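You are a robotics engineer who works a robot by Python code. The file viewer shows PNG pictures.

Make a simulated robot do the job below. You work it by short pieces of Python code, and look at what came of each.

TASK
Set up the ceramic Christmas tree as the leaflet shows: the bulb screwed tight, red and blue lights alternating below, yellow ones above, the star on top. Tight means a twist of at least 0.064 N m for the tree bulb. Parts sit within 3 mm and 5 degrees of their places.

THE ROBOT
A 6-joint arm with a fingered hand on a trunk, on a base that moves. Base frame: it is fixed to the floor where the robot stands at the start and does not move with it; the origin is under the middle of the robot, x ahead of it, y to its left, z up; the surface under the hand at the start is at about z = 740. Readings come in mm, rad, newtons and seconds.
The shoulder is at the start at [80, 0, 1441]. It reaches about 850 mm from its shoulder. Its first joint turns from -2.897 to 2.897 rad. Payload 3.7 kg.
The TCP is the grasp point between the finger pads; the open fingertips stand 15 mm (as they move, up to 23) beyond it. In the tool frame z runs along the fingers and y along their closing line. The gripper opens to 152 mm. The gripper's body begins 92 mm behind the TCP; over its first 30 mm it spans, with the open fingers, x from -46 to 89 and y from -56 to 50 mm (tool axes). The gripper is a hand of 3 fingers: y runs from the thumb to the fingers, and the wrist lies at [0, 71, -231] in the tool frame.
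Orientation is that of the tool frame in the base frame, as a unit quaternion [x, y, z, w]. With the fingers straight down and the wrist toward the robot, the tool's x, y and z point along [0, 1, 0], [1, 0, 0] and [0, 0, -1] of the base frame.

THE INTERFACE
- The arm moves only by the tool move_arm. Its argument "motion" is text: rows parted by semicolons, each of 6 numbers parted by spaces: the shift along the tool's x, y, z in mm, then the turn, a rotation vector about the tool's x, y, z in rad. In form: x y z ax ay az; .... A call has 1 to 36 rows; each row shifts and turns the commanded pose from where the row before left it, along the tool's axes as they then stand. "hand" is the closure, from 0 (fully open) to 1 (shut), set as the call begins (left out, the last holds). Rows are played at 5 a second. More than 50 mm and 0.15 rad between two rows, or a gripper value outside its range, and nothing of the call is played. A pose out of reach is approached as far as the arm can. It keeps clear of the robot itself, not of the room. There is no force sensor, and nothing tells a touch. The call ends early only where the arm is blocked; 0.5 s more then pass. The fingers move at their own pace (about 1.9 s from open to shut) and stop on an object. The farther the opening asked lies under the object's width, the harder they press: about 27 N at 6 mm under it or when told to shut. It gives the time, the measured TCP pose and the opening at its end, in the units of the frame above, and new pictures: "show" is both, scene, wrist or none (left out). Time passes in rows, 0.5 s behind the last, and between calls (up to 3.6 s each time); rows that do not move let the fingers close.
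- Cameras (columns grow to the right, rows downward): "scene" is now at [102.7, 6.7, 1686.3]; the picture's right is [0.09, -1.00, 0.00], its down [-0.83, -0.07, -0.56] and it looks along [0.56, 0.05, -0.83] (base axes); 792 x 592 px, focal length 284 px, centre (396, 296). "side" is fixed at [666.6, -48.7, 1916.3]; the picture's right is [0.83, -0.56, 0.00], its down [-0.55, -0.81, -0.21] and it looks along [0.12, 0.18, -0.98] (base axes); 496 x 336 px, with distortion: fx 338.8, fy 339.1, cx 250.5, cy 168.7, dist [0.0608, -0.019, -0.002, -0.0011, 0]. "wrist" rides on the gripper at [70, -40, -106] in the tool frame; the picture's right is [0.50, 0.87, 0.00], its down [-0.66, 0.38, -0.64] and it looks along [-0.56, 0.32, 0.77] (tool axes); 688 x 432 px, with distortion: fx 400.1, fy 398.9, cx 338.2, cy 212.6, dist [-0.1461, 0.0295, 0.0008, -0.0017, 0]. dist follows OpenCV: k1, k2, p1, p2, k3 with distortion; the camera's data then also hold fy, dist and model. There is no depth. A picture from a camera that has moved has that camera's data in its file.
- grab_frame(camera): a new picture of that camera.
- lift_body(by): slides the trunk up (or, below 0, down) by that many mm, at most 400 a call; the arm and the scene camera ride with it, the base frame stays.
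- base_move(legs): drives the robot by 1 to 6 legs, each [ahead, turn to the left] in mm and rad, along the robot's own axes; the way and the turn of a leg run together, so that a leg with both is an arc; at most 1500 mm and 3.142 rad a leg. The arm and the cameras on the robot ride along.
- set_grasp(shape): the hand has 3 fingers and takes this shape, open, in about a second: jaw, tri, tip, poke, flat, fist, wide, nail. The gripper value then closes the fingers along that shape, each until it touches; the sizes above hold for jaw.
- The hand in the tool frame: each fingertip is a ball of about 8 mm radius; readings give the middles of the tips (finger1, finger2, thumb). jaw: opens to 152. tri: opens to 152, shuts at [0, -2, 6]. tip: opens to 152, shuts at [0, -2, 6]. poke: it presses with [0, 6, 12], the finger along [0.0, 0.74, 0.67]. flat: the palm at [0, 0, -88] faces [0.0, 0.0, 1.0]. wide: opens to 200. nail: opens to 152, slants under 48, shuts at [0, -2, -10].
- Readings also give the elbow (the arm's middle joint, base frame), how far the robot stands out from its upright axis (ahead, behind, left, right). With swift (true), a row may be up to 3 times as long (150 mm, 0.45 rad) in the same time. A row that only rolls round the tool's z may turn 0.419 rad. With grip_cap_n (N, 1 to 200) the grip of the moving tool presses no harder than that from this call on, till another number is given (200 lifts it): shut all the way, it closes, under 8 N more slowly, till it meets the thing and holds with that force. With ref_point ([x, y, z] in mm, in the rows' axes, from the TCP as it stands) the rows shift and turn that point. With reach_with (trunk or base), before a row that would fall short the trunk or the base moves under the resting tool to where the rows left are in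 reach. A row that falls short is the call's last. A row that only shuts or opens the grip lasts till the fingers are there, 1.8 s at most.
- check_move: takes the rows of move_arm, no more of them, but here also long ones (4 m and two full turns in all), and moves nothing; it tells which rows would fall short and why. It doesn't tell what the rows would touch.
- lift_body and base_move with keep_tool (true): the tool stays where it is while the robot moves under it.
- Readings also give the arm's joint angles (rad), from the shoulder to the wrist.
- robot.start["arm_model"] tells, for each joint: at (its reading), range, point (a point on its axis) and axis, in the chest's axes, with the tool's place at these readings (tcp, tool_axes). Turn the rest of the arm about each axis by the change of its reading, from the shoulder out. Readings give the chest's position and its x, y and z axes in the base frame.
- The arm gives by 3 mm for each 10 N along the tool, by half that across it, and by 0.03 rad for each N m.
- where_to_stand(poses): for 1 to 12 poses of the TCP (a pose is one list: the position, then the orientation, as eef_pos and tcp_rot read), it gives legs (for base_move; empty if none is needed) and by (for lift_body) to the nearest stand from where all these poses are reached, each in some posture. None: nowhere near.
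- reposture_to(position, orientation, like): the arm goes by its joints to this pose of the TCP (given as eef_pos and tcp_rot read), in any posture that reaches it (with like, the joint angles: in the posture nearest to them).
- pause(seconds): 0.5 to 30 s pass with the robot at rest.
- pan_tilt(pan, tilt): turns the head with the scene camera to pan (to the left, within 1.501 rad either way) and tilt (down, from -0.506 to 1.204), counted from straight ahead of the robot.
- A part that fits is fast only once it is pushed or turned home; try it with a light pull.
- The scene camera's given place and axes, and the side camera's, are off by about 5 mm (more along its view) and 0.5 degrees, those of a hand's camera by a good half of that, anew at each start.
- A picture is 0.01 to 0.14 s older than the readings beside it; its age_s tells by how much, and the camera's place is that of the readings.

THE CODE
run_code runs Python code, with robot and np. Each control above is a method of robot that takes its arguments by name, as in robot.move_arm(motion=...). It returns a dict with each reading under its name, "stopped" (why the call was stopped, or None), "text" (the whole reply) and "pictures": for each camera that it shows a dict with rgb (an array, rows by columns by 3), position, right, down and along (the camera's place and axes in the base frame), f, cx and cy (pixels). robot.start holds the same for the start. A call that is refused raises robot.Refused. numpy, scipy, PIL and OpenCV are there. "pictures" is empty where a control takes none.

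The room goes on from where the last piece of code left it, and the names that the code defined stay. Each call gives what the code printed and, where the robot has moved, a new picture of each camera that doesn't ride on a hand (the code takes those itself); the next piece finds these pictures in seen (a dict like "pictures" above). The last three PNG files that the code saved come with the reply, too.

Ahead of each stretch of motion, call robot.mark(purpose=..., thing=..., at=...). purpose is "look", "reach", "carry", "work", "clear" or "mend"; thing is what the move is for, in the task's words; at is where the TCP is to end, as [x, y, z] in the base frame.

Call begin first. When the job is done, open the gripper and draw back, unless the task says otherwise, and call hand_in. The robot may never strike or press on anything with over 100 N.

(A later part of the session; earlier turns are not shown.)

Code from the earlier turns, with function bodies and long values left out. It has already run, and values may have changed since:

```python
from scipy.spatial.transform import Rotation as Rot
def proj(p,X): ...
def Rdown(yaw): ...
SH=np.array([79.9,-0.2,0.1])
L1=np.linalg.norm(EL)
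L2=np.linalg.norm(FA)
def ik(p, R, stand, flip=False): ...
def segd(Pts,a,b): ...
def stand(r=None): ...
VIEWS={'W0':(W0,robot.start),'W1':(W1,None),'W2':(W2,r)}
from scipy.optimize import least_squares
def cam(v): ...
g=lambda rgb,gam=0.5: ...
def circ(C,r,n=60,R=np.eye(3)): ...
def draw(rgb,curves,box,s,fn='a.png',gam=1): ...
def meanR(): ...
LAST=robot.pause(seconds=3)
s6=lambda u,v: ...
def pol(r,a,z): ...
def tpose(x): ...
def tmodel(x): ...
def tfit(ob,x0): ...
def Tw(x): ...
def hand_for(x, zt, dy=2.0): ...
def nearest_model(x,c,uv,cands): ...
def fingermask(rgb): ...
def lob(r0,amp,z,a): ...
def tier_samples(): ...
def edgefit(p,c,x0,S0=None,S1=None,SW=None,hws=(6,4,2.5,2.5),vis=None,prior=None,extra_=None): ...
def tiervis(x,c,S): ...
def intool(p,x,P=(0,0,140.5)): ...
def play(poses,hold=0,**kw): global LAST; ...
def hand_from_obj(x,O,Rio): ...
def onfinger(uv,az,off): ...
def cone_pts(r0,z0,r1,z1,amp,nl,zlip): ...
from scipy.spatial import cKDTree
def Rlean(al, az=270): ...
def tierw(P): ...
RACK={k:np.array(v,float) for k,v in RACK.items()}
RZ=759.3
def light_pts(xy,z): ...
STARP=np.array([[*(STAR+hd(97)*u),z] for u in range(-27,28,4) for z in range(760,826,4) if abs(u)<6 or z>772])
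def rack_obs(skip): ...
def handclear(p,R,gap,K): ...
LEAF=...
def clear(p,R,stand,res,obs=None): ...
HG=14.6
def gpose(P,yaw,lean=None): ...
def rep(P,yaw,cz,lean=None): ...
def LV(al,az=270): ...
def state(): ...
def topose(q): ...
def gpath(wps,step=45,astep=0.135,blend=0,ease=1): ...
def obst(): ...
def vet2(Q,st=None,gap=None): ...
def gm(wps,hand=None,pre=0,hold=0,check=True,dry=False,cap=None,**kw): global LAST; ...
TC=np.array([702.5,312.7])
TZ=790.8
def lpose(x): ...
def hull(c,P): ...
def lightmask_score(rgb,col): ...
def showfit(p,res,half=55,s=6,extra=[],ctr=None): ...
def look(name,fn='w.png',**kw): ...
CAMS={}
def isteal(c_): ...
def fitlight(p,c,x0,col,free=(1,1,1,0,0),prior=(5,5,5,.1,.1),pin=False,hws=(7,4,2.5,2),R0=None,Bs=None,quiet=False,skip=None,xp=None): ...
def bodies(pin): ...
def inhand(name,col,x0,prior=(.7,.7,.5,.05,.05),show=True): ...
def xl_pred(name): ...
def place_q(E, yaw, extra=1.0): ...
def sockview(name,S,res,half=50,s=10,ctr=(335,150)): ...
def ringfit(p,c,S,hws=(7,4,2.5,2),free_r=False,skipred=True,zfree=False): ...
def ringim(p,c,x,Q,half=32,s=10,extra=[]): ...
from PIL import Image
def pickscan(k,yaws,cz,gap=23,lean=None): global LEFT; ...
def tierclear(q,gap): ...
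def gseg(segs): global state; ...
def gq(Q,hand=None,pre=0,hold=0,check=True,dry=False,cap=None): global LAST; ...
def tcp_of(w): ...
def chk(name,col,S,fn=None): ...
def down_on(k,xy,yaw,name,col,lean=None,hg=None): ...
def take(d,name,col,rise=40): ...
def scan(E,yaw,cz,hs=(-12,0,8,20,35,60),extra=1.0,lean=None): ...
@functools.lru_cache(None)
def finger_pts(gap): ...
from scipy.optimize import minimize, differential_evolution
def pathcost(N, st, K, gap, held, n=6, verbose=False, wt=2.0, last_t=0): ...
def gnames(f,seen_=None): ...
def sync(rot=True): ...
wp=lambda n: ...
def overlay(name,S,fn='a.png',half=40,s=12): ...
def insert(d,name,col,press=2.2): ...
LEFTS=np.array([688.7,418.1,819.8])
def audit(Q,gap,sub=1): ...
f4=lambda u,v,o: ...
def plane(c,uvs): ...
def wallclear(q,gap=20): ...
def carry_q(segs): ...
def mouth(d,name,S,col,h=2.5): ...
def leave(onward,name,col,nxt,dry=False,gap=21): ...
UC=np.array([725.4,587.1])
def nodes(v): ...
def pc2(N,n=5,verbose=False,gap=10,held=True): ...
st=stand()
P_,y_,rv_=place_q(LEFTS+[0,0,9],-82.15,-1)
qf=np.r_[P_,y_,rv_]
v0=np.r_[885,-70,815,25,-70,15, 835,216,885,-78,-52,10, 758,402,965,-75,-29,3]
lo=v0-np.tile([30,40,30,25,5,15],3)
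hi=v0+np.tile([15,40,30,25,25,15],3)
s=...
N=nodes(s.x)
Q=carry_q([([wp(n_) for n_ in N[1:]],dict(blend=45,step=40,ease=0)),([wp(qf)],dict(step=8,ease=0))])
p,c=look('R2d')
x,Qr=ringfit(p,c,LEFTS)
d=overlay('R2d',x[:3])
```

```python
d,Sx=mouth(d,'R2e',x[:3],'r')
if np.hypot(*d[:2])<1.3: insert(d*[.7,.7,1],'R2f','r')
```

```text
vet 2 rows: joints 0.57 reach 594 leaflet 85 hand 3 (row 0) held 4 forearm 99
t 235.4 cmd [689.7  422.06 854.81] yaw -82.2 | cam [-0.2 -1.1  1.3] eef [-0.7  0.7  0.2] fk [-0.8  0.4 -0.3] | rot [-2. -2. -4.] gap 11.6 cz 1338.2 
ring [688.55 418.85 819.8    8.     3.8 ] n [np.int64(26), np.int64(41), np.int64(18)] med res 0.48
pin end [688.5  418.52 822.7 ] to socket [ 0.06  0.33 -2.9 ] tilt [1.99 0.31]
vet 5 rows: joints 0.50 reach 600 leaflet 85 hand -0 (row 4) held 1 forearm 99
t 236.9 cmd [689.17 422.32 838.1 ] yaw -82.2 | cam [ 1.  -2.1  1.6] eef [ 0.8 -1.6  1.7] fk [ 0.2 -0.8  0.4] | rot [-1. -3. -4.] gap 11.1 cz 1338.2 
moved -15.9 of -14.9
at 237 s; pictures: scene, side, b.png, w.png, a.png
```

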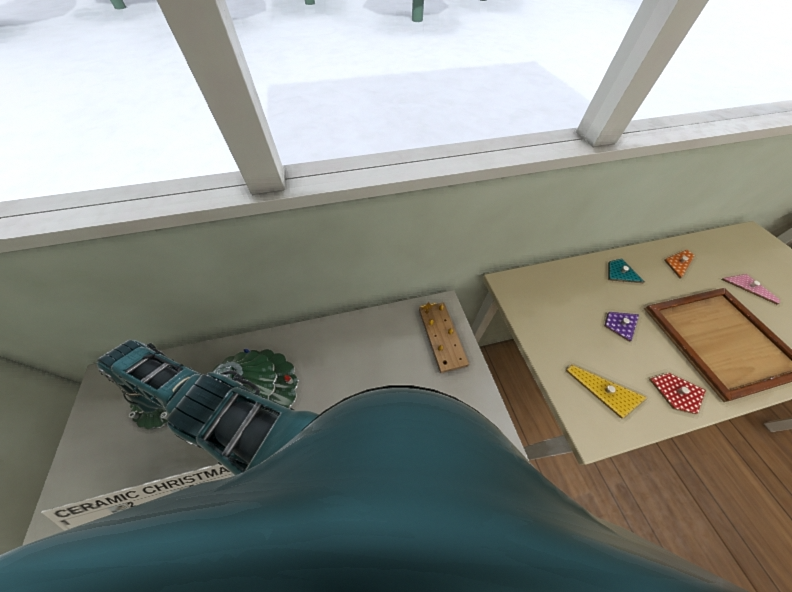

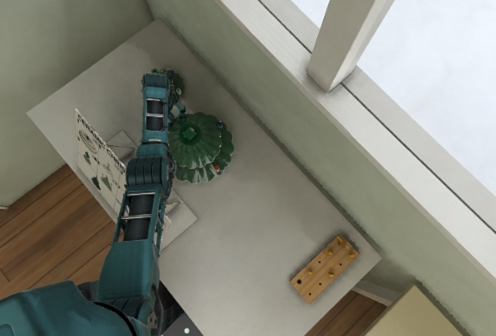

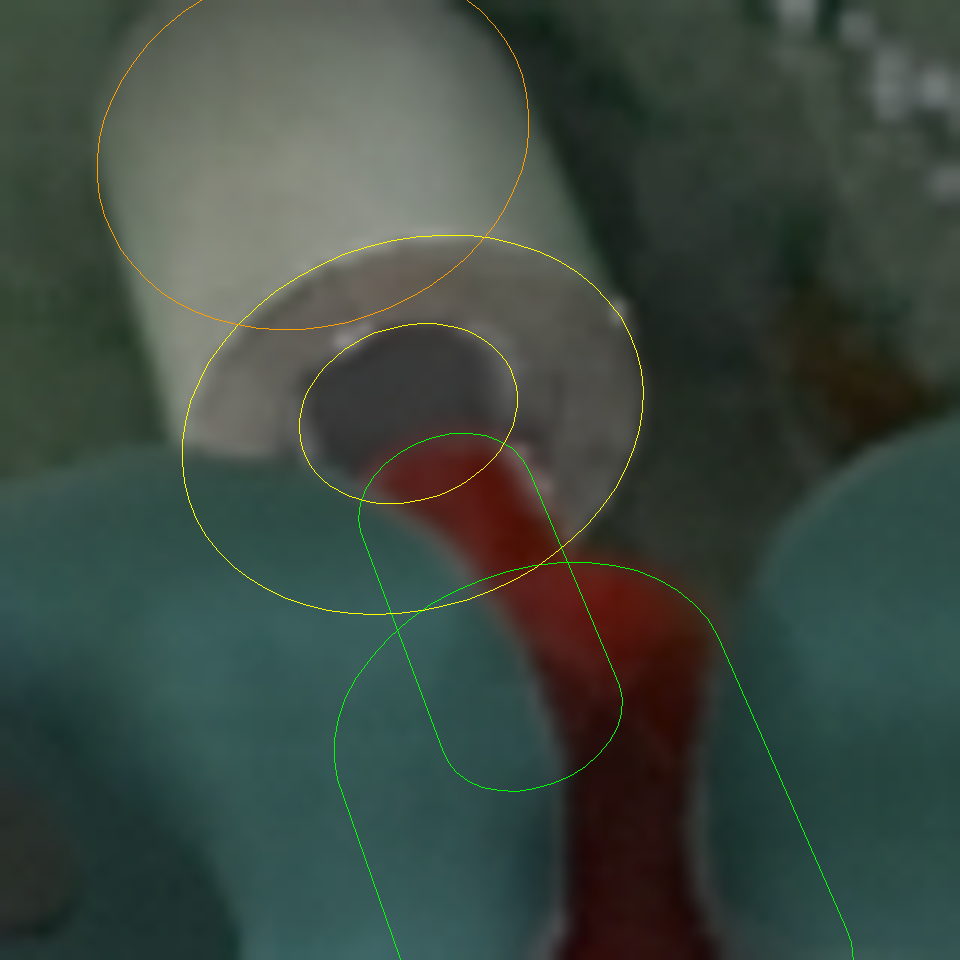

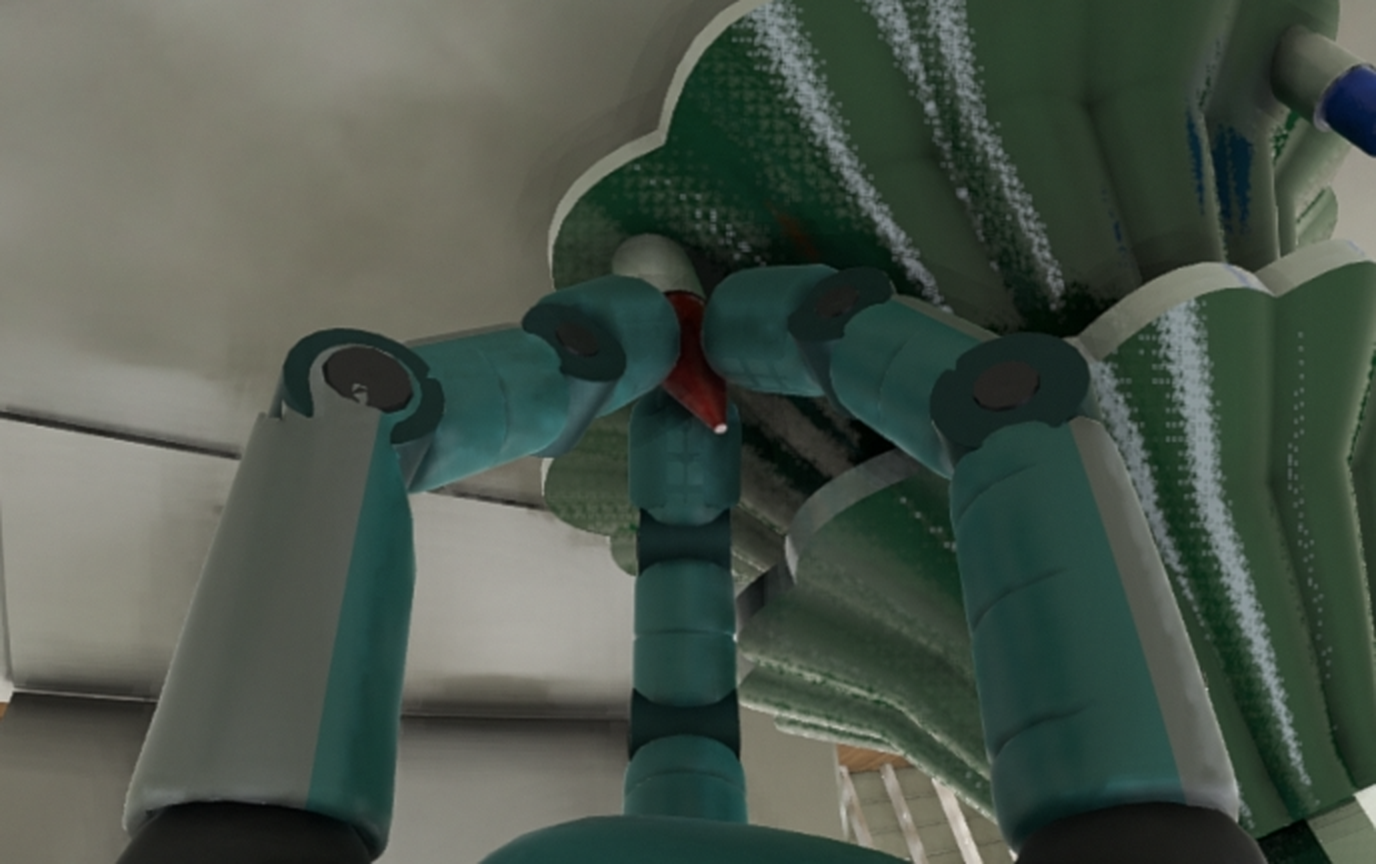

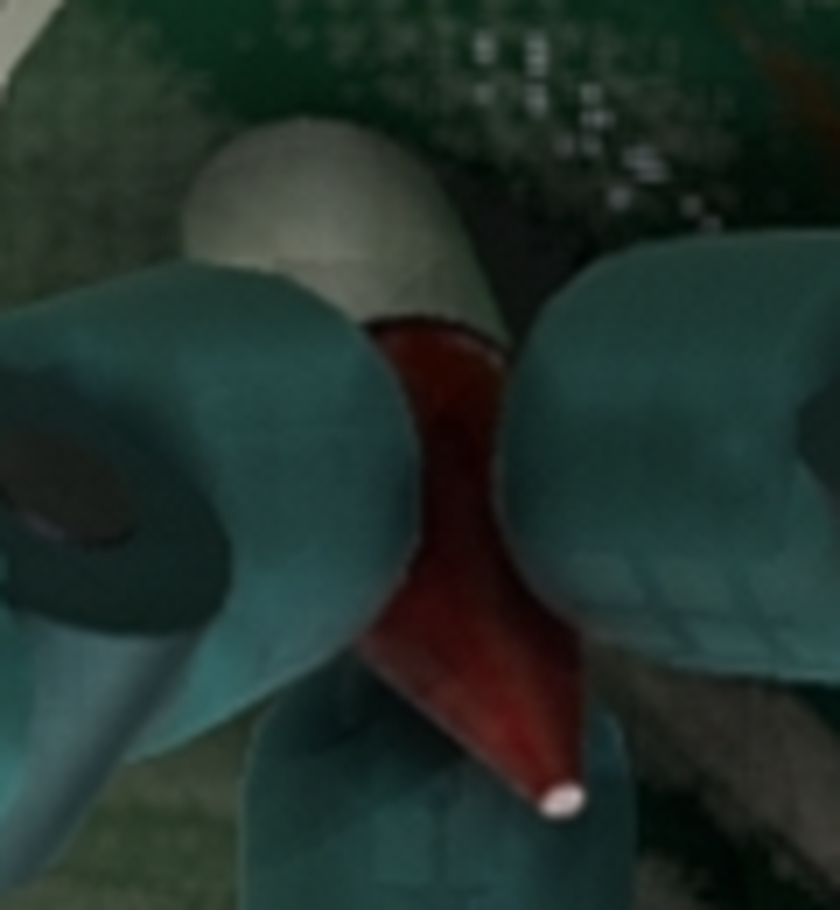

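```python
print(list(VIEWS.keys()))
def getcam(n):
    if n in CAMS: return CAMS[n][0]
    return cam(n)
tiles=[]
for n in ['W1','W2','M1','M2','L9','B3h']:
    c_=getcam(n);uv=proj(c_,np.array([[*UC,800]]))[0];dist=np.linalg.norm(c_['position']-[*UC,800]);h_=int(100*c_['f']/dist)
    print(n,uv,c_['position'].round(),dist.round())
    im=Image.fromarray(g(VIEWS[n][0]['rgb'],.7)).crop((int(uv[0])-h_,int(uv[1])-h_,int(uv[0])+h_,int(uv[1])+h_)).resize((520,520),Image.LANCZOS);tiles.append(im)
o=Image.new('RGB',(1560,1040));[o.paste(t_,(520*(k%3),520*(k//3))) for k,t_ in enumerate(tiles)];o.save('a.png')
```

```text
['W0', 'W1', 'W2', 'W3', 'W4', 'W5', 'W6', 'W7', 'W8', 'W8b', 'W9', 'W10', 'W11', 'W12', 'B1', 'B1e', 'B2', 'B2e', 'B3', 'B3e', 'B4', 'B4e', 'B5', 'B5e', 'B6', 'B6e', 'B7', 'B7e', 'B8', 'B8e', 'B9', 'B9e', 'B10', 'B10e', 'B11', 'B11e', 'B12', 'T1', 'T2', 'L1', 'L2', 'L3', 'L4', 'L5', 'L6', 'L7', 'L8', 'L9', 'M1', 'M2', 'M3', 'M4', 'M5', 'M6', 'M7', 'N1', 'R0a', 'R0b', 'R0c', 'R0d', 'R0e', 'R0f', 'R0g', 'R0h', 'R0i', 'R0j', 'R0k', 'B1a', 'B1b', 'B1c', 'B1d', 'B1f', 'B1g', 'B3a', 'B3b', 'B3c', 'B3d', 'B3f', 'B3g', 'B3h', 'R2a', 'R2b', 'R2c', 'R2d', 'R2e', 'R2f']
W1 [273.13 379.47] [ 408. -202. 1220.] 949.0
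W2 [492.43 375.63] [ 705. -316. 1221.] 997.0
M1 [226.86 282.69] [ 769.  288. 1096.] 424.0
M2 [228.9  304.16] [ 766.  288. 1067.] 403.0
L9 [ 96.31 196.72] [ 765.  263. 1088.] 436.0
B3h [226.51 363.74] [898. 270. 958.] 394.0
at 237 s; pictures: a.png
```

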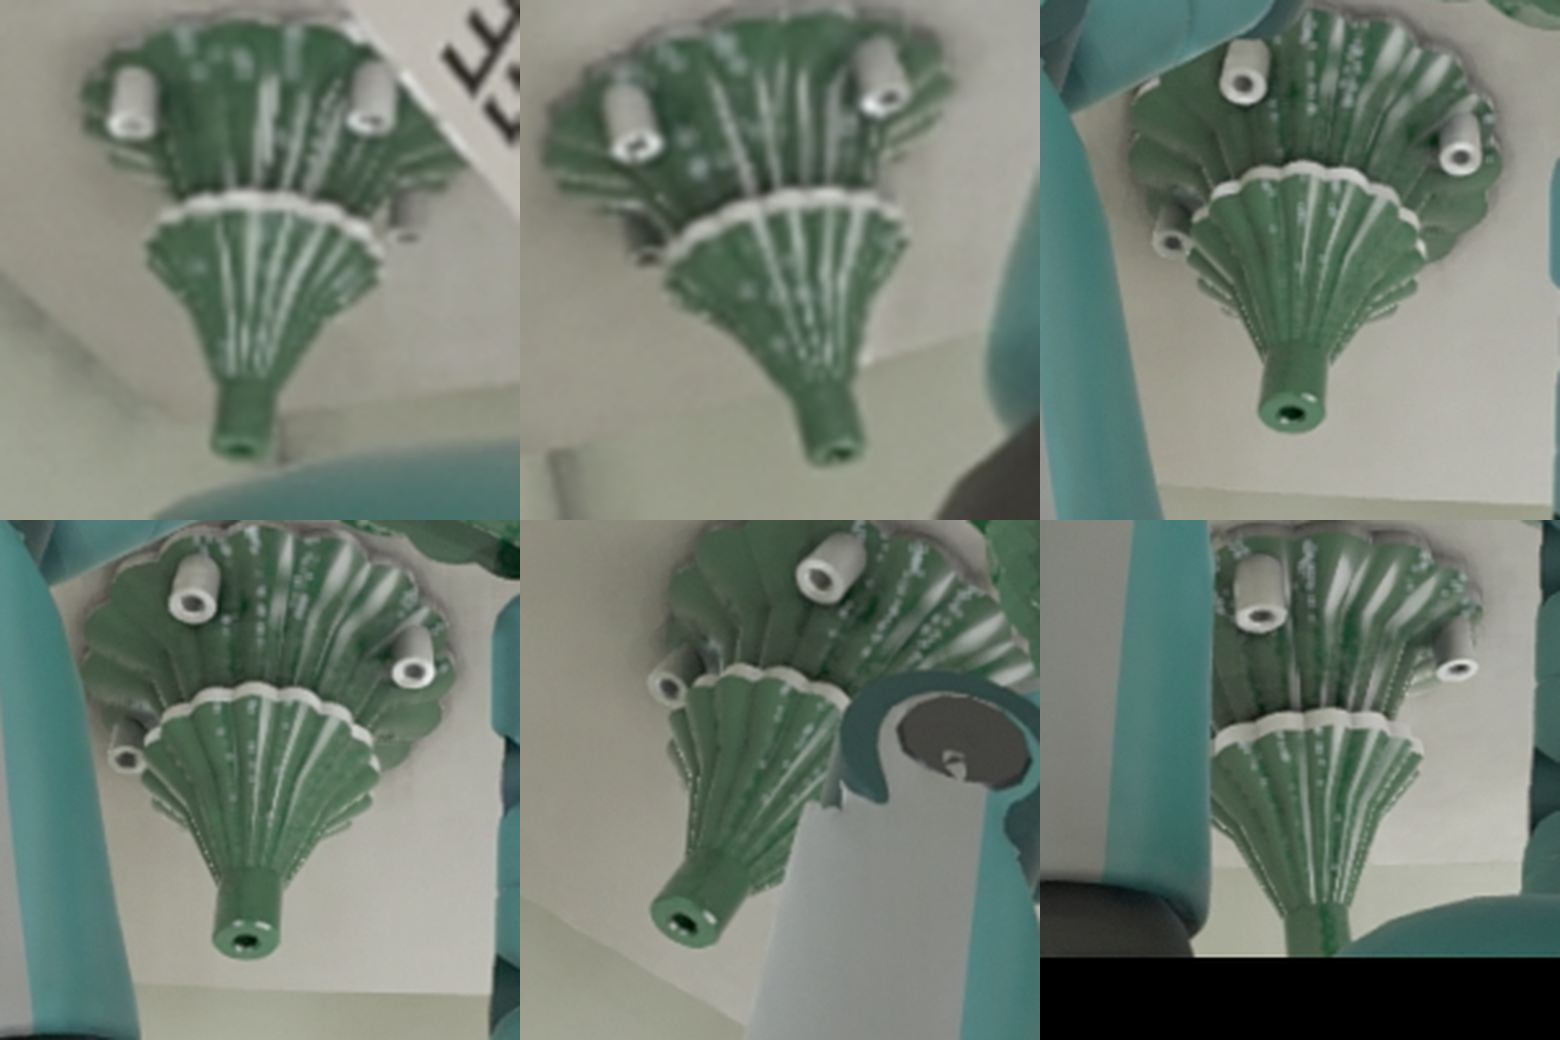

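```python
OBSU={'W1':[('A',133,125),('B',371,123),('D',407,237),('T',238,449)],'W2':[('A',637,146),('B',887,96),('C',650,260),('T',838,454)],
'M1':[('A',1243,84),('B',1460,157),('C',1170,242),('T',1292,412)],'M2':[('A',192,602),('B',412,669),('C',127,759),('T',246,939)],
'L9':[('A',820,578),('C',667,686),('T',684,923)],'B3h':[('A',1261,615),('B',1458,668)]}
obu=[];crop={}
for k,n in enumerate(['W1','W2','M1','M2','L9','B3h']):
    c_=getcam(n);uv=proj(c_,np.array([[*UC,800]]))[0];dist=np.linalg.norm(c_['position']-[*UC,800]);h_=int(100*c_['f']/dist);o_=np.array([int(uv[0])-h_,int(uv[1])-h_]);crop[n]=(o_,h_)
    for l,u,v in OBSU[n]: obu.append((n,l,o_+(np.array([u-520*(k%3),v-520*(k//3)])+.5)*2*h_/520-.5))
sidx={'A':0,'C':1,'D':2,'B':3}
def upt(x,l): return np.array([x[0],x[1],x[5]]) if l=='T' else np.array([x[0]+x[3]*np.cos(np.radians(x[2]+90*sidx[l])),x[1]+x[3]*np.sin(np.radians(x[2]+90*sidx[l])),x[4]])
names=list(crop)
def f_(x):
    r_1=[proj(getcam(n),upt(x,l)[None])[0]+x[6+2*names.index(n):8+2*names.index(n)]-uv for n,l,uv in obu]
    return np.r_[np.ravel(r_1)/.35,x[6:]/1.2]
s=least_squares(f_,np.r_[UC,-52,62,768.5,868,np.zeros(12)],loss='soft_l1');XU=s.x;print(XU[:6],XU[6:].round(1),np.abs(s.fun[:-12]).max()*.35)
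def umodel(x,R1=71,R2=43,z2=796,zn=841):
    o=[]
    ph=lambda r,dr,z:np.array([[x[0]+(r+dr*abs(np.cos(np.radians((a-x[2])*8))))*np.cos(np.radians(a)),x[1]+(r+dr*abs(np.cos(np.radians((a-x[2])*8))))*np.sin(np.radians(a)),z] for a in np.arange(0,361,2.25)])
    return [ph(R1,4,745),ph(R2,2.3,z2),circ([x[0],x[1],zn],10),circ([x[0],x[1],x[5]],10)]+[circ(upt(x,l),8) for l in 'ABCD']
def showU(**kw):
    tiles=[]
    for n in ['W2','M1','M2','B3h']:
        o_,h_=crop[n];dv=XU[6+2*names.index(n):8+2*names.index(n)]
        tiles.append(draw(VIEWS[n][0]['rgb'],[(proj(getcam(n),C_)+dv,(255,255,0)) for C_ in umodel(XU,**kw)],(o_[0],o_[1],o_[0]+2*h_,min(o_[1]+2*h_,432)),max(1,round(700/(2*h_))),None,.7))
    o=Image.new('RGB',(1560,1500));[o.paste(t_,(780*(k%2),750*(k//2))) for k,t_ in enumerate(tiles)];o.save('a.png')
showU()
```

```text
[724.96 585.32 -52.78  61.21 767.33 868.49] [-0.   0.4  0.2  0.2  0.3  0.3 -2.  -0.1  0.7 -0.4 -0.7  0.1] 0.7261390764005567
at 237 s; pictures: a.png
```

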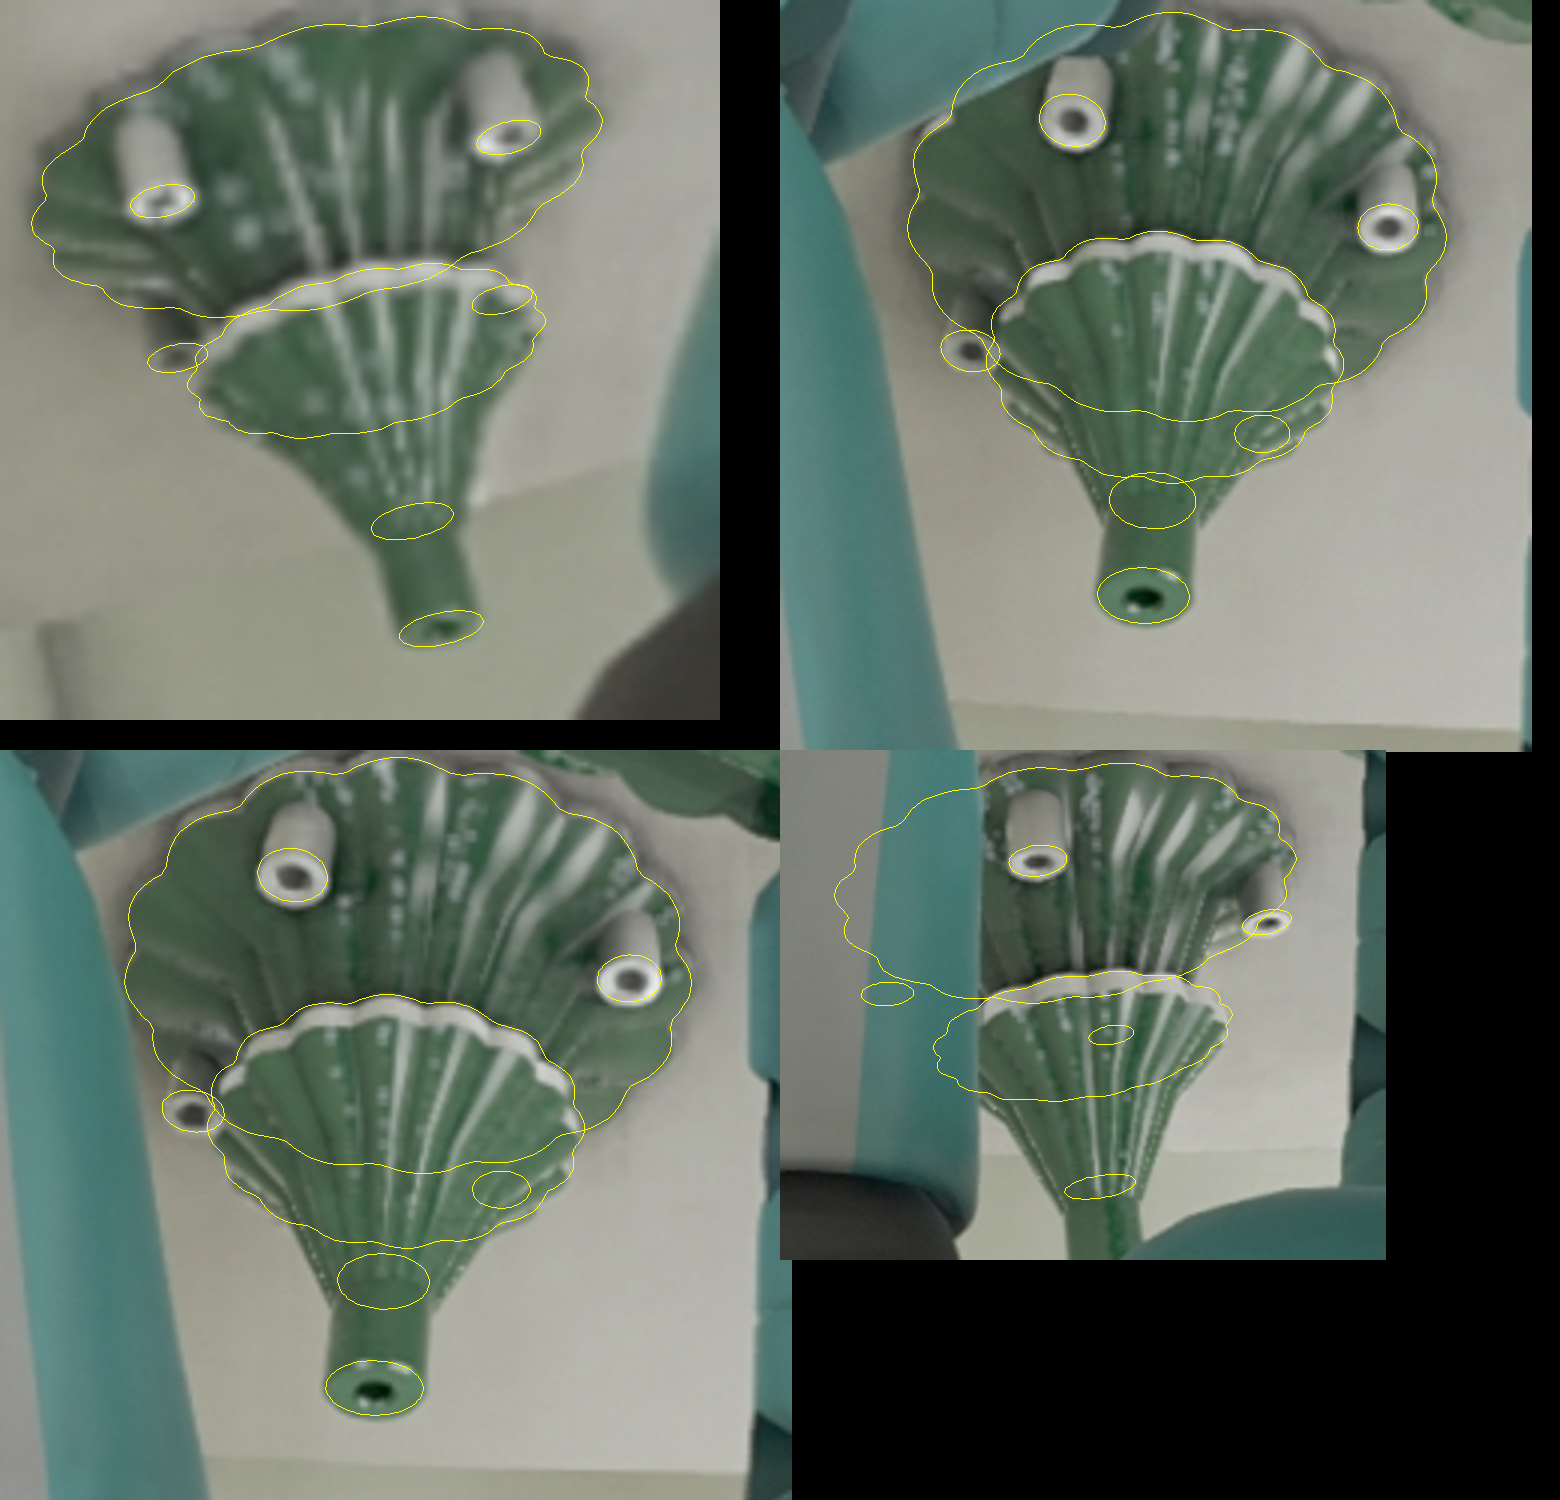

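```python
UC=XU[:2].copy();UYAW=XU[2]
def upper_pts(cx,cy,z0,yaw,socks=True):
    hs=np.arange(0,129,1.6);rs=np.interp(hs,[0,5.5,21,55.9,56,61,76,107,128.5],[75,75,52,30,45.3,45.3,30,10.4,10.4]);P_=[]
    for h,r_1 in zip(hs,rs):
        a_=np.linspace(0,2*np.pi,max(24,int(r_1*2.6)),endpoint=False);P_.append(np.c_[cx+r_1*np.cos(a_),cy+r_1*np.sin(a_),z0+h+0*a_])
    for r_1 in np.arange(32,45,2.5): a_=np.linspace(0,2*np.pi,100,endpoint=False);P_.append(np.c_[cx+r_1*np.cos(a_),cy+r_1*np.sin(a_),z0+56+0*a_])
    if socks:
        for k in range(4):
            a_=np.radians(yaw+90*k)
            for h in (16,20,24,28): P_.append(circ([cx+61.2*np.cos(a_),cy+61.2*np.sin(a_),z0+h],8,14))
    return np.vstack(P_)
UZ=TZ+140.5
KU=cKDTree(upper_pts(*TC,UZ,52.85,False))
for al in (0,4,8,12,16):
    out=[]
    for h in (0,6,12,20,30):
        a_=52.85;Pp=np.r_[np.array(TC)+61.2*np.array([np.cos(np.radians(a_)),np.sin(np.radians(a_))]),UZ+28+HG+h]
        out.append([round(handclear(*gpose(Pp,a_+180,Rlean(al)),g_,KU),1) for g_ in (10,21)])
    print(al,out)
def feas(P_,yaw,Rl,st_):
    p_,R_=gpose(P_,yaw,Rl);r_1=ik(p_,R_,st_)
    if r_1 is None: return None
    return r_1[3],r_1[4],clear(p_,R_,st_,r_1)
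sx=stand()[:3]
for k in range(4):
    a_=52.85+90*k;Pp=np.r_[np.array(TC)+61.2*np.array([np.cos(np.radians(a_)),np.sin(np.radians(a_))]),UZ+28+HG]
    for az,dy in ((270,180),(30,60),(150,-60)):
        yaw=(a_+dy+180)%360-180
        # check that this digit points outward
        R_=Rdown(np.radians(yaw));dv=R_@[np.cos(np.radians(az)),np.sin(np.radians(az)),0]
        print('sock',round(a_),'digit',az,'yaw %.0f'%yaw,'dir %.0f'%(np.degrees(np.arctan2(dv[1],dv[0]))%360),[('x' if f is None else 'm%.2f d%.0f c%.0f'%f) for f in (feas(Pp+[0,0,h],yaw,Rlean(12,az),(*sx,1475)) for h in (0,30))])
```

```text
0 [[np.float64(-2.8), np.float64(-2.7)], [np.float64(-2.4), np.float64(-2.7)], [np.float64(-1.6), np.float64(-2.3)], [np.float64(0.4), np.float64(-1.0)], [np.float64(5.4), np.float64(4.3)]]
4 [[np.float64(-1.7), np.float64(-1.9)], [np.float64(-1.6), np.float64(-1.9)], [np.float64(-0.9), np.float64(-1.8)], [np.float64(0.5), np.float64(-0.9)], [np.float64(5.7), np.float64(4.8)]]
8 [[np.float64(-0.7), np.float64(-1.1)], [np.float64(-0.7), np.float64(-1.4)], [np.float64(-0.4), np.float64(-1.3)], [np.float64(0.6), np.float64(-0.6)], [np.float64(6.1), np.float64(5.3)]]
12 [[np.float64(0.1), np.float64(-0.4)], [np.float64(-0.0), np.float64(-0.9)], [np.float64(0.1), np.float64(-1.0)], [np.float64(0.8), np.float64(-0.3)], [np.float64(6.4), np.float64(5.9)]]
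16 [[np.float64(0.9), np.float64(0.2)], [np.float64(0.5), np.float64(-0.5)], [np.float64(0.5), np.float64(-0.9)], [np.float64(1.1), np.float64(0.1)], [np.float64(6.8), np.float64(6.4)]]
sock 53 digit 270 yaw -127 dir 53 ['m-0.14 d561 c165', 'm-0.14 d548 c166']
sock 53 digit 30 yaw 113 dir 173 ['x', 'm0.10 d594 c171']
sock 53 digit 150 yaw -7 dir 293 ['x', 'm0.10 d595 c187']
sock 143 digit 270 yaw -37 dir 143 ['m0.27 d526 c97', 'm0.18 d512 c103']
sock 143 digit 30 yaw -157 dir 263 ['m0.66 d456 c103', 'm0.62 d439 c110']
sock 143 digit 150 yaw 83 dir 23 ['x', 'x']
sock 233 digit 270 yaw 53 dir 233 ['m-0.37 d489 c76', 'm-0.48 d474 c102']
sock 233 digit 30 yaw -67 dir 353 ['m0.31 d487 c115', 'm0.23 d471 c116']
sock 233 digit 150 yaw 173 dir 113 ['m0.31 d486 c105', 'm0.24 d470 c110']
sock 323 digit 270 yaw 143 dir 323 ['m0.28 d527 c133', 'm0.19 d513 c136']
sock 323 digit 30 yaw 23 dir 83 ['x', 'x']
sock 323 digit 150 yaw -97 dir 203 ['m0.67 d457 c114', 'm0.63 d439 c113']
at 237 s; pictures: none, as the robot has not moved
```

```python
fm=lambda f:'x' if f is None else 'm%.2f d%.0f c%.0f'%f
def usock(k): a_=np.radians(52.85+90*k);return np.r_[np.array(TC)+61.2*np.array([np.cos(a_),np.sin(a_)]),UZ+28]
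def ytable(sx,czs=(1475,),al=15):
  for k in range(4):
    a_=52.85+90*k
    for az,dy in ((270,180),(30,-60),(150,60)):
        yaw=(a_+dy+180)%360-180
        print('sock',round(a_),'digit',az,'yaw %.0f'%yaw,[[fm(feas(usock(k)+[0,0,HG+h],yaw,Rlean(al,az),(*sx,cz))) for h in (-2,30)] for cz in czs])
ytable(sx,(1400,1475))
print('upper tier place, vertical tool')
for yaw in range(-100,210,30): print(yaw,[fm(feas([*TC,UZ+118+h],yaw,np.eye(3),(*sx,1475))) for h in (0,30)],'star',[fm(feas([*TC,UZ+128.5+42+h],yaw,np.eye(3),(*sx,1475))) for h in (0,22)])
```

```text
sock 53 digit 270 yaw -127 [['m-0.14 d544 c113', 'm-0.14 d534 c120'], ['m-0.14 d573 c181', 'm-0.14 d560 c180']]
sock 53 digit 30 yaw -7 [['x', 'x'], ['x', 'x']]
sock 53 digit 150 yaw 113 [['x', 'x'], ['x', 'x']]
sock 143 digit 270 yaw -37 [['m0.06 d496 c67', 'm-0.03 d485 c75'], ['m0.28 d528 c95', 'm0.18 d513 c101']]
sock 143 digit 30 yaw 83 [['m-0.40 d581 c69', 'm-0.50 d570 c96'], ['x', 'm-0.22 d598 c96']]
sock 143 digit 150 yaw -157 [['m0.44 d475 c57', 'm0.37 d462 c61'], ['m0.63 d512 c95', 'm0.55 d495 c101']]
sock 233 digit 270 yaw 53 [['m-0.60 d443 c41', 'm-0.70 d431 c47'], ['m-0.34 d479 c70', 'm-0.45 d463 c97']]
sock 233 digit 30 yaw 173 [['m0.37 d372 c64', 'm0.27 d355 c61'], ['m0.58 d419 c98', 'm0.49 d398 c103']]
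sock 233 digit 150 yaw -67 [['m0.36 d373 c71', 'm0.27 d356 c65'], ['m0.58 d419 c98', 'm0.48 d398 c103']]
sock 323 digit 270 yaw 143 [['m0.06 d496 c74', 'm-0.02 d486 c83'], ['m0.29 d528 c135', 'm0.19 d514 c138']]
sock 323 digit 30 yaw -97 [['m0.44 d476 c72', 'm0.36 d463 c78'], ['m0.63 d514 c130', 'm0.55 d497 c131']]
sock 323 digit 150 yaw 23 [['m-0.40 d582 c171', 'm-0.50 d572 c172'], ['x', 'm-0.21 d599 c195']]
upper tier place, vertical tool
-100 ['m0.32 d440 c113', 'm0.29 d428 c118'] star ['m0.26 d420 c123', 'm0.24 d413 c130']
-70 ['m0.28 d465 c125', 'm0.20 d454 c131'] star ['m0.15 d446 c138', 'm0.09 d440 c146']
-40 ['m0.03 d498 c145', 'm-0.04 d488 c153'] star ['m-0.08 d481 c161', 'm-0.13 d475 c169']
-10 ['m-0.22 d530 c163', 'm-0.29 d520 c177'] star ['m-0.33 d514 c186', 'm-0.37 d508 c195']
20 ['m-0.41 d553 c162', 'm-0.50 d544 c177'] star ['m-0.55 d537 c189', 'm-0.60 d532 c203']
50 ['m-0.50 d562 c171', 'm-0.59 d553 c184'] star ['m-0.66 d547 c196', 'm-0.72 d542 c208']
80 ['m-0.44 d556 c173', 'm-0.52 d546 c186'] star ['m-0.58 d540 c197', 'm-0.63 d535 c209']
110 ['m-0.26 d535 c163', 'm-0.33 d525 c175'] star ['m-0.37 d519 c182', 'm-0.42 d513 c189']
140 ['m-0.01 d504 c144', 'm-0.08 d494 c151'] star ['m-0.13 d487 c157', 'm-0.17 d481 c165']
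170 ['m0.24 d470 c124', 'm0.16 d459 c130'] star ['m0.11 d452 c136', 'm0.06 d446 c144']
200 ['m0.40 d443 c112', 'm0.35 d431 c117'] star ['m0.29 d424 c123', 'm0.22 d417 c130']
at 237 s; pictures: none, as the robot has not moved
```

```python
print(SH,L1,L2,LAST['text'][:1500])
def fast_ik_ok(P_,yaw,Rl,S2,cz,mm=.06,dm=600,cm=15):
    st_=(S2[0]-SH[0],S2[1]-SH[1],0.,cz);p_,R_=gpose(P_,yaw,Rl);r_1=ik(p_,R_,st_)
    if r_1 is None or r_1[3]<mm or r_1[4]>dm: return False
    Sx_=np.array([S2[0],S2[1],cz])
    return min(segd(LEAF,Sx_,r_1[1])-62,segd(LEAF,r_1[1],r_1[2])-50)>cm
def czrange(f): return [cz for cz in range(1200,1480,25) if f(cz)]
def leanout(al,yaw,azw):
    # lean so that the fingers point along world heading azw
    return Rlean(al,(90-(azw+180-yaw))%360)
rows_=[]
for Sy in (0,50,100,150,200):
  for Sx_1 in (400,440):
    S2=(Sx_1,Sy);res_={}
    for k in range(4):
        a_=52.85+90*k
        res_[k]=[az for az,dy in ((270,180),(30,-60),(150,60)) if any(all(fast_ik_ok(usock(k)+[0,0,HG+h],a_+dy,Rlean(15,az),S2,cz) for h in (-2,28)) for cz in (1375,1425,1475))]
    azU=np.degrees(np.arctan2(UC[1]-Sy,UC[0]-Sx_1));up_=None
    for al in (0,5,10,15,20,25):
        ok_=[(dy,cz) for dy in (-160,-140,-120,120,140,160) for cz in range(1250,1480,45) if fast_ik_ok([*UC,857],azU+dy,leanout(al,azU+dy,azU),S2,cz)]
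        if ok_: up_=(al,ok_[-1]);break
    y4=[(az,y_) for az in (270,30,150) for y_ in range(-180,180,30) if any(fast_ik_ok([*RACK['y4'],RZ+HG],y_,Rlean(15,az),S2,cz) for cz in (1200,1250,1300))]
    print(S2,res_,'Upick',up_,'y4',len(y4),{a for a,_ in y4})
```

```text
[79.9 -0.2  0.1] 343.17562267736906 264.0003577649091 time: 236.9
eef_pos: [690.0, 420.7, 839.8]
tcp_rot: [0.988, 0.066, 0.002, 0.139]
finger_gap: 11.1
shape: jaw
fingertips: [[10.7, 6.1, 5.8], [-11.4, 5.7, 4.4], [0.2, -11.5, 5.2]]
joint angles: [-1.255, 0.888, 0.0, 0.545, 0.29, -1.119, 2.407]
elbow: [566.2, 196.5, 1152.6]
joints allow a turn about the tool's z of: [0.349, -0.175]
trunk travel left (down, up): [-699.0, 141.0]
robot x, y, heading: [343.7, -32.6, -0.202]
stands out: [311.0, 268.0, 633.0, 304.0]
chest position: [345.6, -35.1, 1338.2]
chest axes: [[0.979, -0.2041, 0.0002], [0.2041, 0.979, 0.0], [-0.0002, 0.0, 1.0]]
head pan, tilt: [0.089, 0.979]
(400, 0) {0: [], 1: [270, 150], 2: [30, 150], 3: [270, 30]} Upick (10, (160, 1250)) y4 9 {150, 30}
(440, 0) {0: [], 1: [270, 150], 2: [30, 150], 3: [270, 30]} Upick (5, (160, 1250)) y4 18 {150, 270, 30}
(400, 50) {0: [], 1: [150], 2: [30, 150], 3: [270, 30]} Upick (0, (160, 1295)) y4 7 {150, 30}
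(440, 50) {0: [], 1: [150], 2: [30, 150], 3: [270, 30]} Upick (0, (160, 1340)) y4 10 {150, 270, 30}
(400, 100) {0: [270], 1: [150], 2: [30, 150], 3: [270, 30]} Upick (0, (160, 1385)) y4 5 {150, 30}
(440, 100) {0: [], 1: [150], 2: [30, 150], 3: [270, 30]} Upick (0, (160, 1385)) y4 7 {150, 30}
(400, 150) {0: [270], 1: [150], 2: [30], 3: [270, 30]} Upick (0, (160, 1430)) y4 2 {150, 30}
(440, 150) {0: [270], 1: [150], 2: [30], 3: [270, 30]} Upick (0, (160, 1475)) y4 5 {150, 30}
(400, 200) {0: [270], 1: [150], 2: [30], 3: [270, 30]} Upick (0, (160, 1475)) y4 0 set()
(440, 200) {0: [270], 1: [150], 2: [30], 3: [270]} Upick (0, (160, 1475)) y4 2 {150, 30}
at 237 s; pictures: none, as the robot has not moved
```

```python
def marg(P_,yaw,Rl,S2,cz):
    st_=(S2[0]-SH[0],S2[1]-SH[1],0.,cz);p_,R_=gpose(P_,yaw,Rl);r_1=ik(p_,R_,st_)
    if r_1 is None: return -1
    Sx_=np.array([S2[0],S2[1],cz]);cl=min(segd(LEAF,Sx_,r_1[1])-62,segd(LEAF,r_1[1],r_1[2])-50)
    return min(r_1[3],(606-r_1[4])/60,(cl-5)/150)
CZS=list(range(1150,1480,25))+[1476]
def best(f): 
    v=[f(cz) for cz in CZS];i_=int(np.argmax(v));ok_=[c_ for c_,m_ in zip(CZS,v) if m_>.06];return '%.2f@%s'%(v[i_],(ok_[0],ok_[-1]) if ok_ else '-')
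DY={270:180,30:-60,150:60}
for S2 in [(420,100),(440,120),(420,130),(440,150),(400,120)]:
    print('==',S2)
    print(' places',[(k,az,best(lambda cz:min(marg(usock(k)+[0,0,HG+h],52.85+90*k+DY[az],Rlean(15,az),S2,cz) for h in (-2,28)))) for k,az in ((0,270),(1,150),(2,30),(2,150),(3,270),(3,30))])
    print(' star pick',[(y_,best(lambda cz:min(marg([917.4,-218.4,797+h],y_,np.eye(3),S2,cz) for h in (0,35)))) for y_ in (7,187)],'place',[(y_,best(lambda cz:min(marg([*TC,1098+h],y_,np.eye(3),S2,cz) for h in (0,25)))) for y_ in (7.85,187.85)])
    o_=[]
    for y_ in range(-180,180,15):
        a_=best(lambda cz:min(marg([*UC,857+h],y_,np.eye(3),S2,cz) for h in (0,30)))
        if not a_.endswith('-'):
            for dy in (15.6,-74.4):
                b_=best(lambda cz:min(marg([*TC,1048+h],y_+dy,np.eye(3),S2,cz) for h in (0,30)))
                if not b_.endswith('-'): o_.append((y_,a_,dy,b_))
    print(' upper',o_)
```

```text
== (420, 100)
 places [(0, 270, '0.08@(1425, 1476)'), (1, 150, '0.38@(1375, 1476)'), (2, 30, '0.25@(1425, 1476)'), (2, 150, '0.15@(1450, 1476)'), (3, 270, '0.16@(1450, 1476)'), (3, 30, '0.25@(1400, 1476)')]
 star pick [(7, '-1.00@-'), (187, '0.55@(1150, 1300)')] place [(7.85, '-0.59@-'), (187.85, '0.06@-')]
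 upper [(-180, '0.32@(1275, 1350)', 15.6, '0.17@(1450, 1476)'), (-135, '0.19@(1325, 1400)', 15.6, '0.20@(1450, 1476)'), (-105, '0.26@(1300, 1400)', 15.6, '0.07@(1475, 1476)'), (-105, '0.26@(1300, 1400)', -74.4, '0.18@(1450, 1476)'), (-90, '0.41@(1275, 1400)', -74.4, '0.17@(1450, 1476)'), (-45, '0.29@(1175, 1300)', -74.4, '0.20@(1450, 1476)'), (-30, '0.15@(1200, 1250)', -74.4, '0.17@(1450, 1476)'), (150, '0.17@(1200, 1250)', 15.6, '0.09@(1475, 1476)'), (165, '0.24@(1250, 1300)', 15.6, '0.18@(1450, 1476)')]
== (440, 120)
 places [(0, 270, '0.08@(1425, 1476)'), (1, 150, '0.40@(1400, 1476)'), (2, 30, '0.19@(1450, 1476)'), (2, 150, '0.11@(1475, 1476)'), (3, 270, '0.13@(1475, 1476)'), (3, 30, '0.20@(1425, 1476)')]
 star pick [(7, '-1.00@-'), (187, '0.49@(1150, 1300)')] place [(7.85, '-0.50@-'), (187.85, '0.02@-')]
 upper [(-180, '0.36@(1325, 1400)', 15.6, '0.16@(1450, 1476)'), (-135, '0.21@(1350, 1450)', 15.6, '0.21@(1450, 1476)'), (-105, '0.28@(1325, 1450)', -74.4, '0.16@(1450, 1476)'), (-90, '0.51@(1300, 1425)', -74.4, '0.16@(1450, 1476)'), (-45, '0.37@(1200, 1350)', -74.4, '0.21@(1450, 1476)'), (-30, '0.21@(1250, 1325)', -74.4, '0.14@(1475, 1476)'), (150, '0.23@(1250, 1325)', 15.6, '0.06@(1476, 1476)'), (165, '0.33@(1275, 1375)', 15.6, '0.16@(1450, 1476)')]
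== (420, 130)
 places [(0, 270, '0.13@(1400, 1476)'), (1, 150, '0.34@(1375, 1476)'), (2, 30, '0.21@(1450, 1476)'), (2, 150, '0.07@(1475, 1476)'), (3, 270, '0.17@(1450, 1476)'), (3, 30, '0.19@(1425, 1476)')]
 star pick [(7, '-1.00@-'), (187, '0.42@(1150, 1250)')] place [(7.85, '-0.55@-'), (187.85, '0.04@-')]
 upper [(-180, '0.36@(1325, 1400)', 15.6, '0.11@(1450, 1476)'), (-135, '0.15@(1350, 1450)', 15.6, '0.21@(1450, 1476)'), (-105, '0.34@(1350, 1450)', -74.4, '0.19@(1450, 1476)'), (-90, '0.46@(1325, 1425)', -74.4, '0.11@(1450, 1476)'), (-45, '0.33@(1200, 1350)', -74.4, '0.21@(1450, 1476)'), (-30, '0.20@(1250, 1300)', -74.4, '0.13@(1475, 1476)'), (150, '0.25@(1250, 1325)', 15.6, '0.10@(1475, 1476)'), (165, '0.31@(1300, 1375)', 15.6, '0.19@(1450, 1476)')]
== (440, 150)
 places [(0, 270, '0.13@(1400, 1476)'), (1, 150, '0.37@(1400, 1476)'), (2, 30, '0.16@(1450, 1476)'), (2, 150, '0.01@-'), (3, 270, '0.15@(1450, 1476)'), (3, 30, '0.14@(1450, 1476)')]
 star pick [(7, '-1.00@-'), (187, '0.38@(1150, 1250)')] place [(7.85, '-0.45@-'), (187.85, '0.01@-')]
 upper [(-180, '0.49@(1350, 1450)', 15.6, '0.10@(1450, 1476)'), (-150, '0.49@(1375, 1476)', 15.6, '0.06@(1475, 1476)'), (-135, '0.21@(1375, 1476)', 15.6, '0.18@(1450, 1476)'), (-105, '0.34@(1350, 1476)', -74.4, '0.17@(1450, 1476)'), (-90, '0.58@(1350, 1476)', -74.4, '0.10@(1450, 1476)'), (-60, '0.51@(1250, 1425)', -74.4, '0.06@(1475, 1476)'), (-45, '0.38@(1250, 1400)', -74.4, '0.18@(1450, 1476)'), (-30, '0.24@(1300, 1375)', -74.4, '0.09@(1475, 1476)'), (150, '0.28@(1300, 1375)', 15.6, '0.08@(1475, 1476)'), (165, '0.44@(1325, 1425)', 15.6, '0.17@(1450, 1476)')]
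== (400, 120)
 places [(0, 270, '0.14@(1375, 1476)'), (1, 150, '0.31@(1375, 1476)'), (2, 30, '0.26@(1425, 1476)'), (2, 150, '0.09@(1475, 1476)'), (3, 270, '0.19@(1450, 1476)'), (3, 30, '0.23@(1400, 1476)')]
 star pick [(7, '-1.00@-'), (187, '0.38@(1150, 1225)')] place [(7.85, '-0.62@-'), (187.85, '0.08@(1475, 1476)')]
 upper [(-180, '0.29@(1300, 1375)', 15.6, '0.11@(1450, 1476)'), (-135, '0.13@(1325, 1425)', 15.6, '0.23@(1450, 1476)'), (-105, '0.32@(1325, 1425)', -74.4, '0.21@(1450, 1476)'), (-90, '0.37@(1300, 1400)', -74.4, '0.11@(1450, 1476)'), (-45, '0.30@(1200, 1300)', -74.4, '0.23@(1450, 1476)'), (-30, '0.12@(1225, 1250)', -74.4, '0.15@(1450, 1476)'), (150, '0.20@(1225, 1300)', 15.6, '0.13@(1475, 1476)'), (165, '0.29@(1275, 1325)', 15.6, '0.21@(1450, 1476)')]
at 237 s; pictures: none, as the robot has not moved
```

```python
def picktable(S2,left=('y1','y2','y3','y4'),al=15,step=10):
    for k in left:
        K_=cKDTree(np.vstack([light_pts(RACK[j],RZ) for j in left if j!=k]+[STARP]))
        for az in (270,30,150):
            o_=[]
            for y_ in range(-180,180,step):
                hc=min(handclear(*gpose([*RACK[k],RZ+HG+h],y_,Rlean(al,az)),23,K_) for h in (0,15,30))
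                if hc<4: continue
                v=[min(marg([*RACK[k],RZ+HG+h],y_,Rlean(al,az),S2,cz) for h in (0,40)) for cz in CZS];ok_=[c_ for c_,m_ in zip(CZS,v) if m_>.08]
                if ok_: o_.append('%d:h%.0f z%d-%d'%(y_,hc,ok_[0],ok_[-1]))
            print(k,az,o_)
picktable((425,120))
```

```text
y1 270 ['-180:h24 z1150-1350', '-170:h23 z1150-1350', '-160:h26 z1175-1350', '-150:h33 z1200-1350', '-140:h31 z1225-1350', '-130:h27 z1250-1325', '-120:h24 z1275-1325', '-110:h23 z1300-1325', '-100:h25 z1325-1325', '-90:h27 z1325-1325', '0:h30 z1325-1325', '10:h26 z1325-1325', '20:h24 z1300-1325', '30:h24 z1275-1325', '40:h25 z1250-1325', '50:h28 z1225-1350', '60:h32 z1200-1350', '70:h38 z1175-1350', '80:h41 z1150-1350', '90:h35 z1150-1350', '100:h29 z1150-1350', '110:h22 z1150-1350', '120:h14 z1175-1350', '150:h9 z1175-1350', '160:h16 z1150-1350', '170:h24 z1150-1350']
y1 30 ['-180:h32 z1150-1350', '-170:h38 z1150-1325', '-160:h41 z1150-1275', '-150:h35 z1175-1250', '20:h25 z1300-1300', '30:h27 z1275-1325', '40:h31 z1225-1350', '50:h34 z1275-1375', '60:h38 z1300-1400', '70:h41 z1325-1400', '80:h44 z1350-1425', '90:h40 z1350-1425', '100:h37 z1350-1425', '110:h34 z1325-1450', '120:h30 z1275-1425', '140:h24 z1325-1425', '150:h24 z1200-1400', '160:h25 z1150-1375', '170:h28 z1150-1375']
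y1 150 ['-180:h38 z1250-1425', '-170:h41 z1200-1425', '-160:h44 z1150-1400', '-150:h40 z1150-1400', '-140:h37 z1175-1375', '-130:h34 z1225-1350', '-120:h30 z1275-1325', '-110:h26 z1300-1300', '60:h24 z1175-1250', '70:h23 z1175-1275', '80:h26 z1200-1325', '90:h33 z1225-1350', '100:h31 z1250-1375', '110:h27 z1275-1375', '120:h24 z1300-1400', '130:h23 z1325-1425', '150:h27 z1350-1425', '160:h31 z1325-1450', '170:h34 z1300-1425']
y2 270 ['-180:h24 z1150-1200', '-170:h23 z1150-1200', '-160:h21 z1150-1200', '-150:h19 z1150-1200', '-140:h12 z1150-1200', '-130:h7 z1150-1200', '-120:h7 z1175-1200', '-110:h12 z1200-1200', '30:h36 z1175-1200', '40:h31 z1150-1200', '50:h27 z1150-1200', '60:h24 z1150-1200', '70:h23 z1150-1200', '80:h25 z1150-1200', '90:h27 z1150-1200', '100:h29 z1150-1225', '110:h26 z1150-1225', '120:h24 z1150-1225', '150:h30 z1150-1225', '160:h35 z1150-1225', '170:h30 z1150-1225']
y2 30 ['-180:h24 z1150-1225', '-170:h23 z1150-1175', '30:h27 z1175-1200', '40:h29 z1150-1250', '50:h22 z1175-1275', '60:h14 z1175-1300', '70:h8 z1200-1325', '80:h5 z1200-1350', '90:h9 z1200-1350', '100:h16 z1200-1375', '110:h24 z1175-1375', '120:h26 z1150-1375', '140:h33 z1300-1350', '150:h36 z1175-1325', '160:h31 z1150-1300', '170:h27 z1150-1275']
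y2 150 ['-180:h14 z1150-1375', '-170:h8 z1150-1350', '-160:h5 z1150-1325', '-150:h9 z1150-1325', '-140:h16 z1150-1275', '-130:h24 z1150-1250', '-120:h26 z1175-1200', '80:h21 z1150-1175', '90:h19 z1150-1225', '100:h12 z1175-1275', '110:h7 z1175-1300', '120:h7 z1200-1325', '130:h12 z1300-1350', '150:h27 z1200-1375', '160:h29 z1200-1375', '170:h22 z1175-1375']
y3 270 ['-120:h9 z1175-1225', '130:h6 z1225-1225']
y3 30 ['100:h6 z1250-1375', '110:h13 z1250-1375', '120:h20 z1225-1375', '130:h22 z1225-1250', '150:h8 z1275-1350']
y3 150 ['-140:h6 z1150-1325', '-130:h13 z1150-1275', '-120:h20 z1175-1250', '-110:h22 z1200-1200', '120:h9 z1225-1325']
y4 270 []
y4 30 ['80:h5 z1150-1250', '90:h8 z1175-1275', '100:h10 z1175-1275', '110:h6 z1175-1275']
y4 150 ['-160:h5 z1150-1250', '-150:h8 z1150-1225', '-140:h10 z1150-1175']
at 237 s; pictures: none, as the robot has not moved
```

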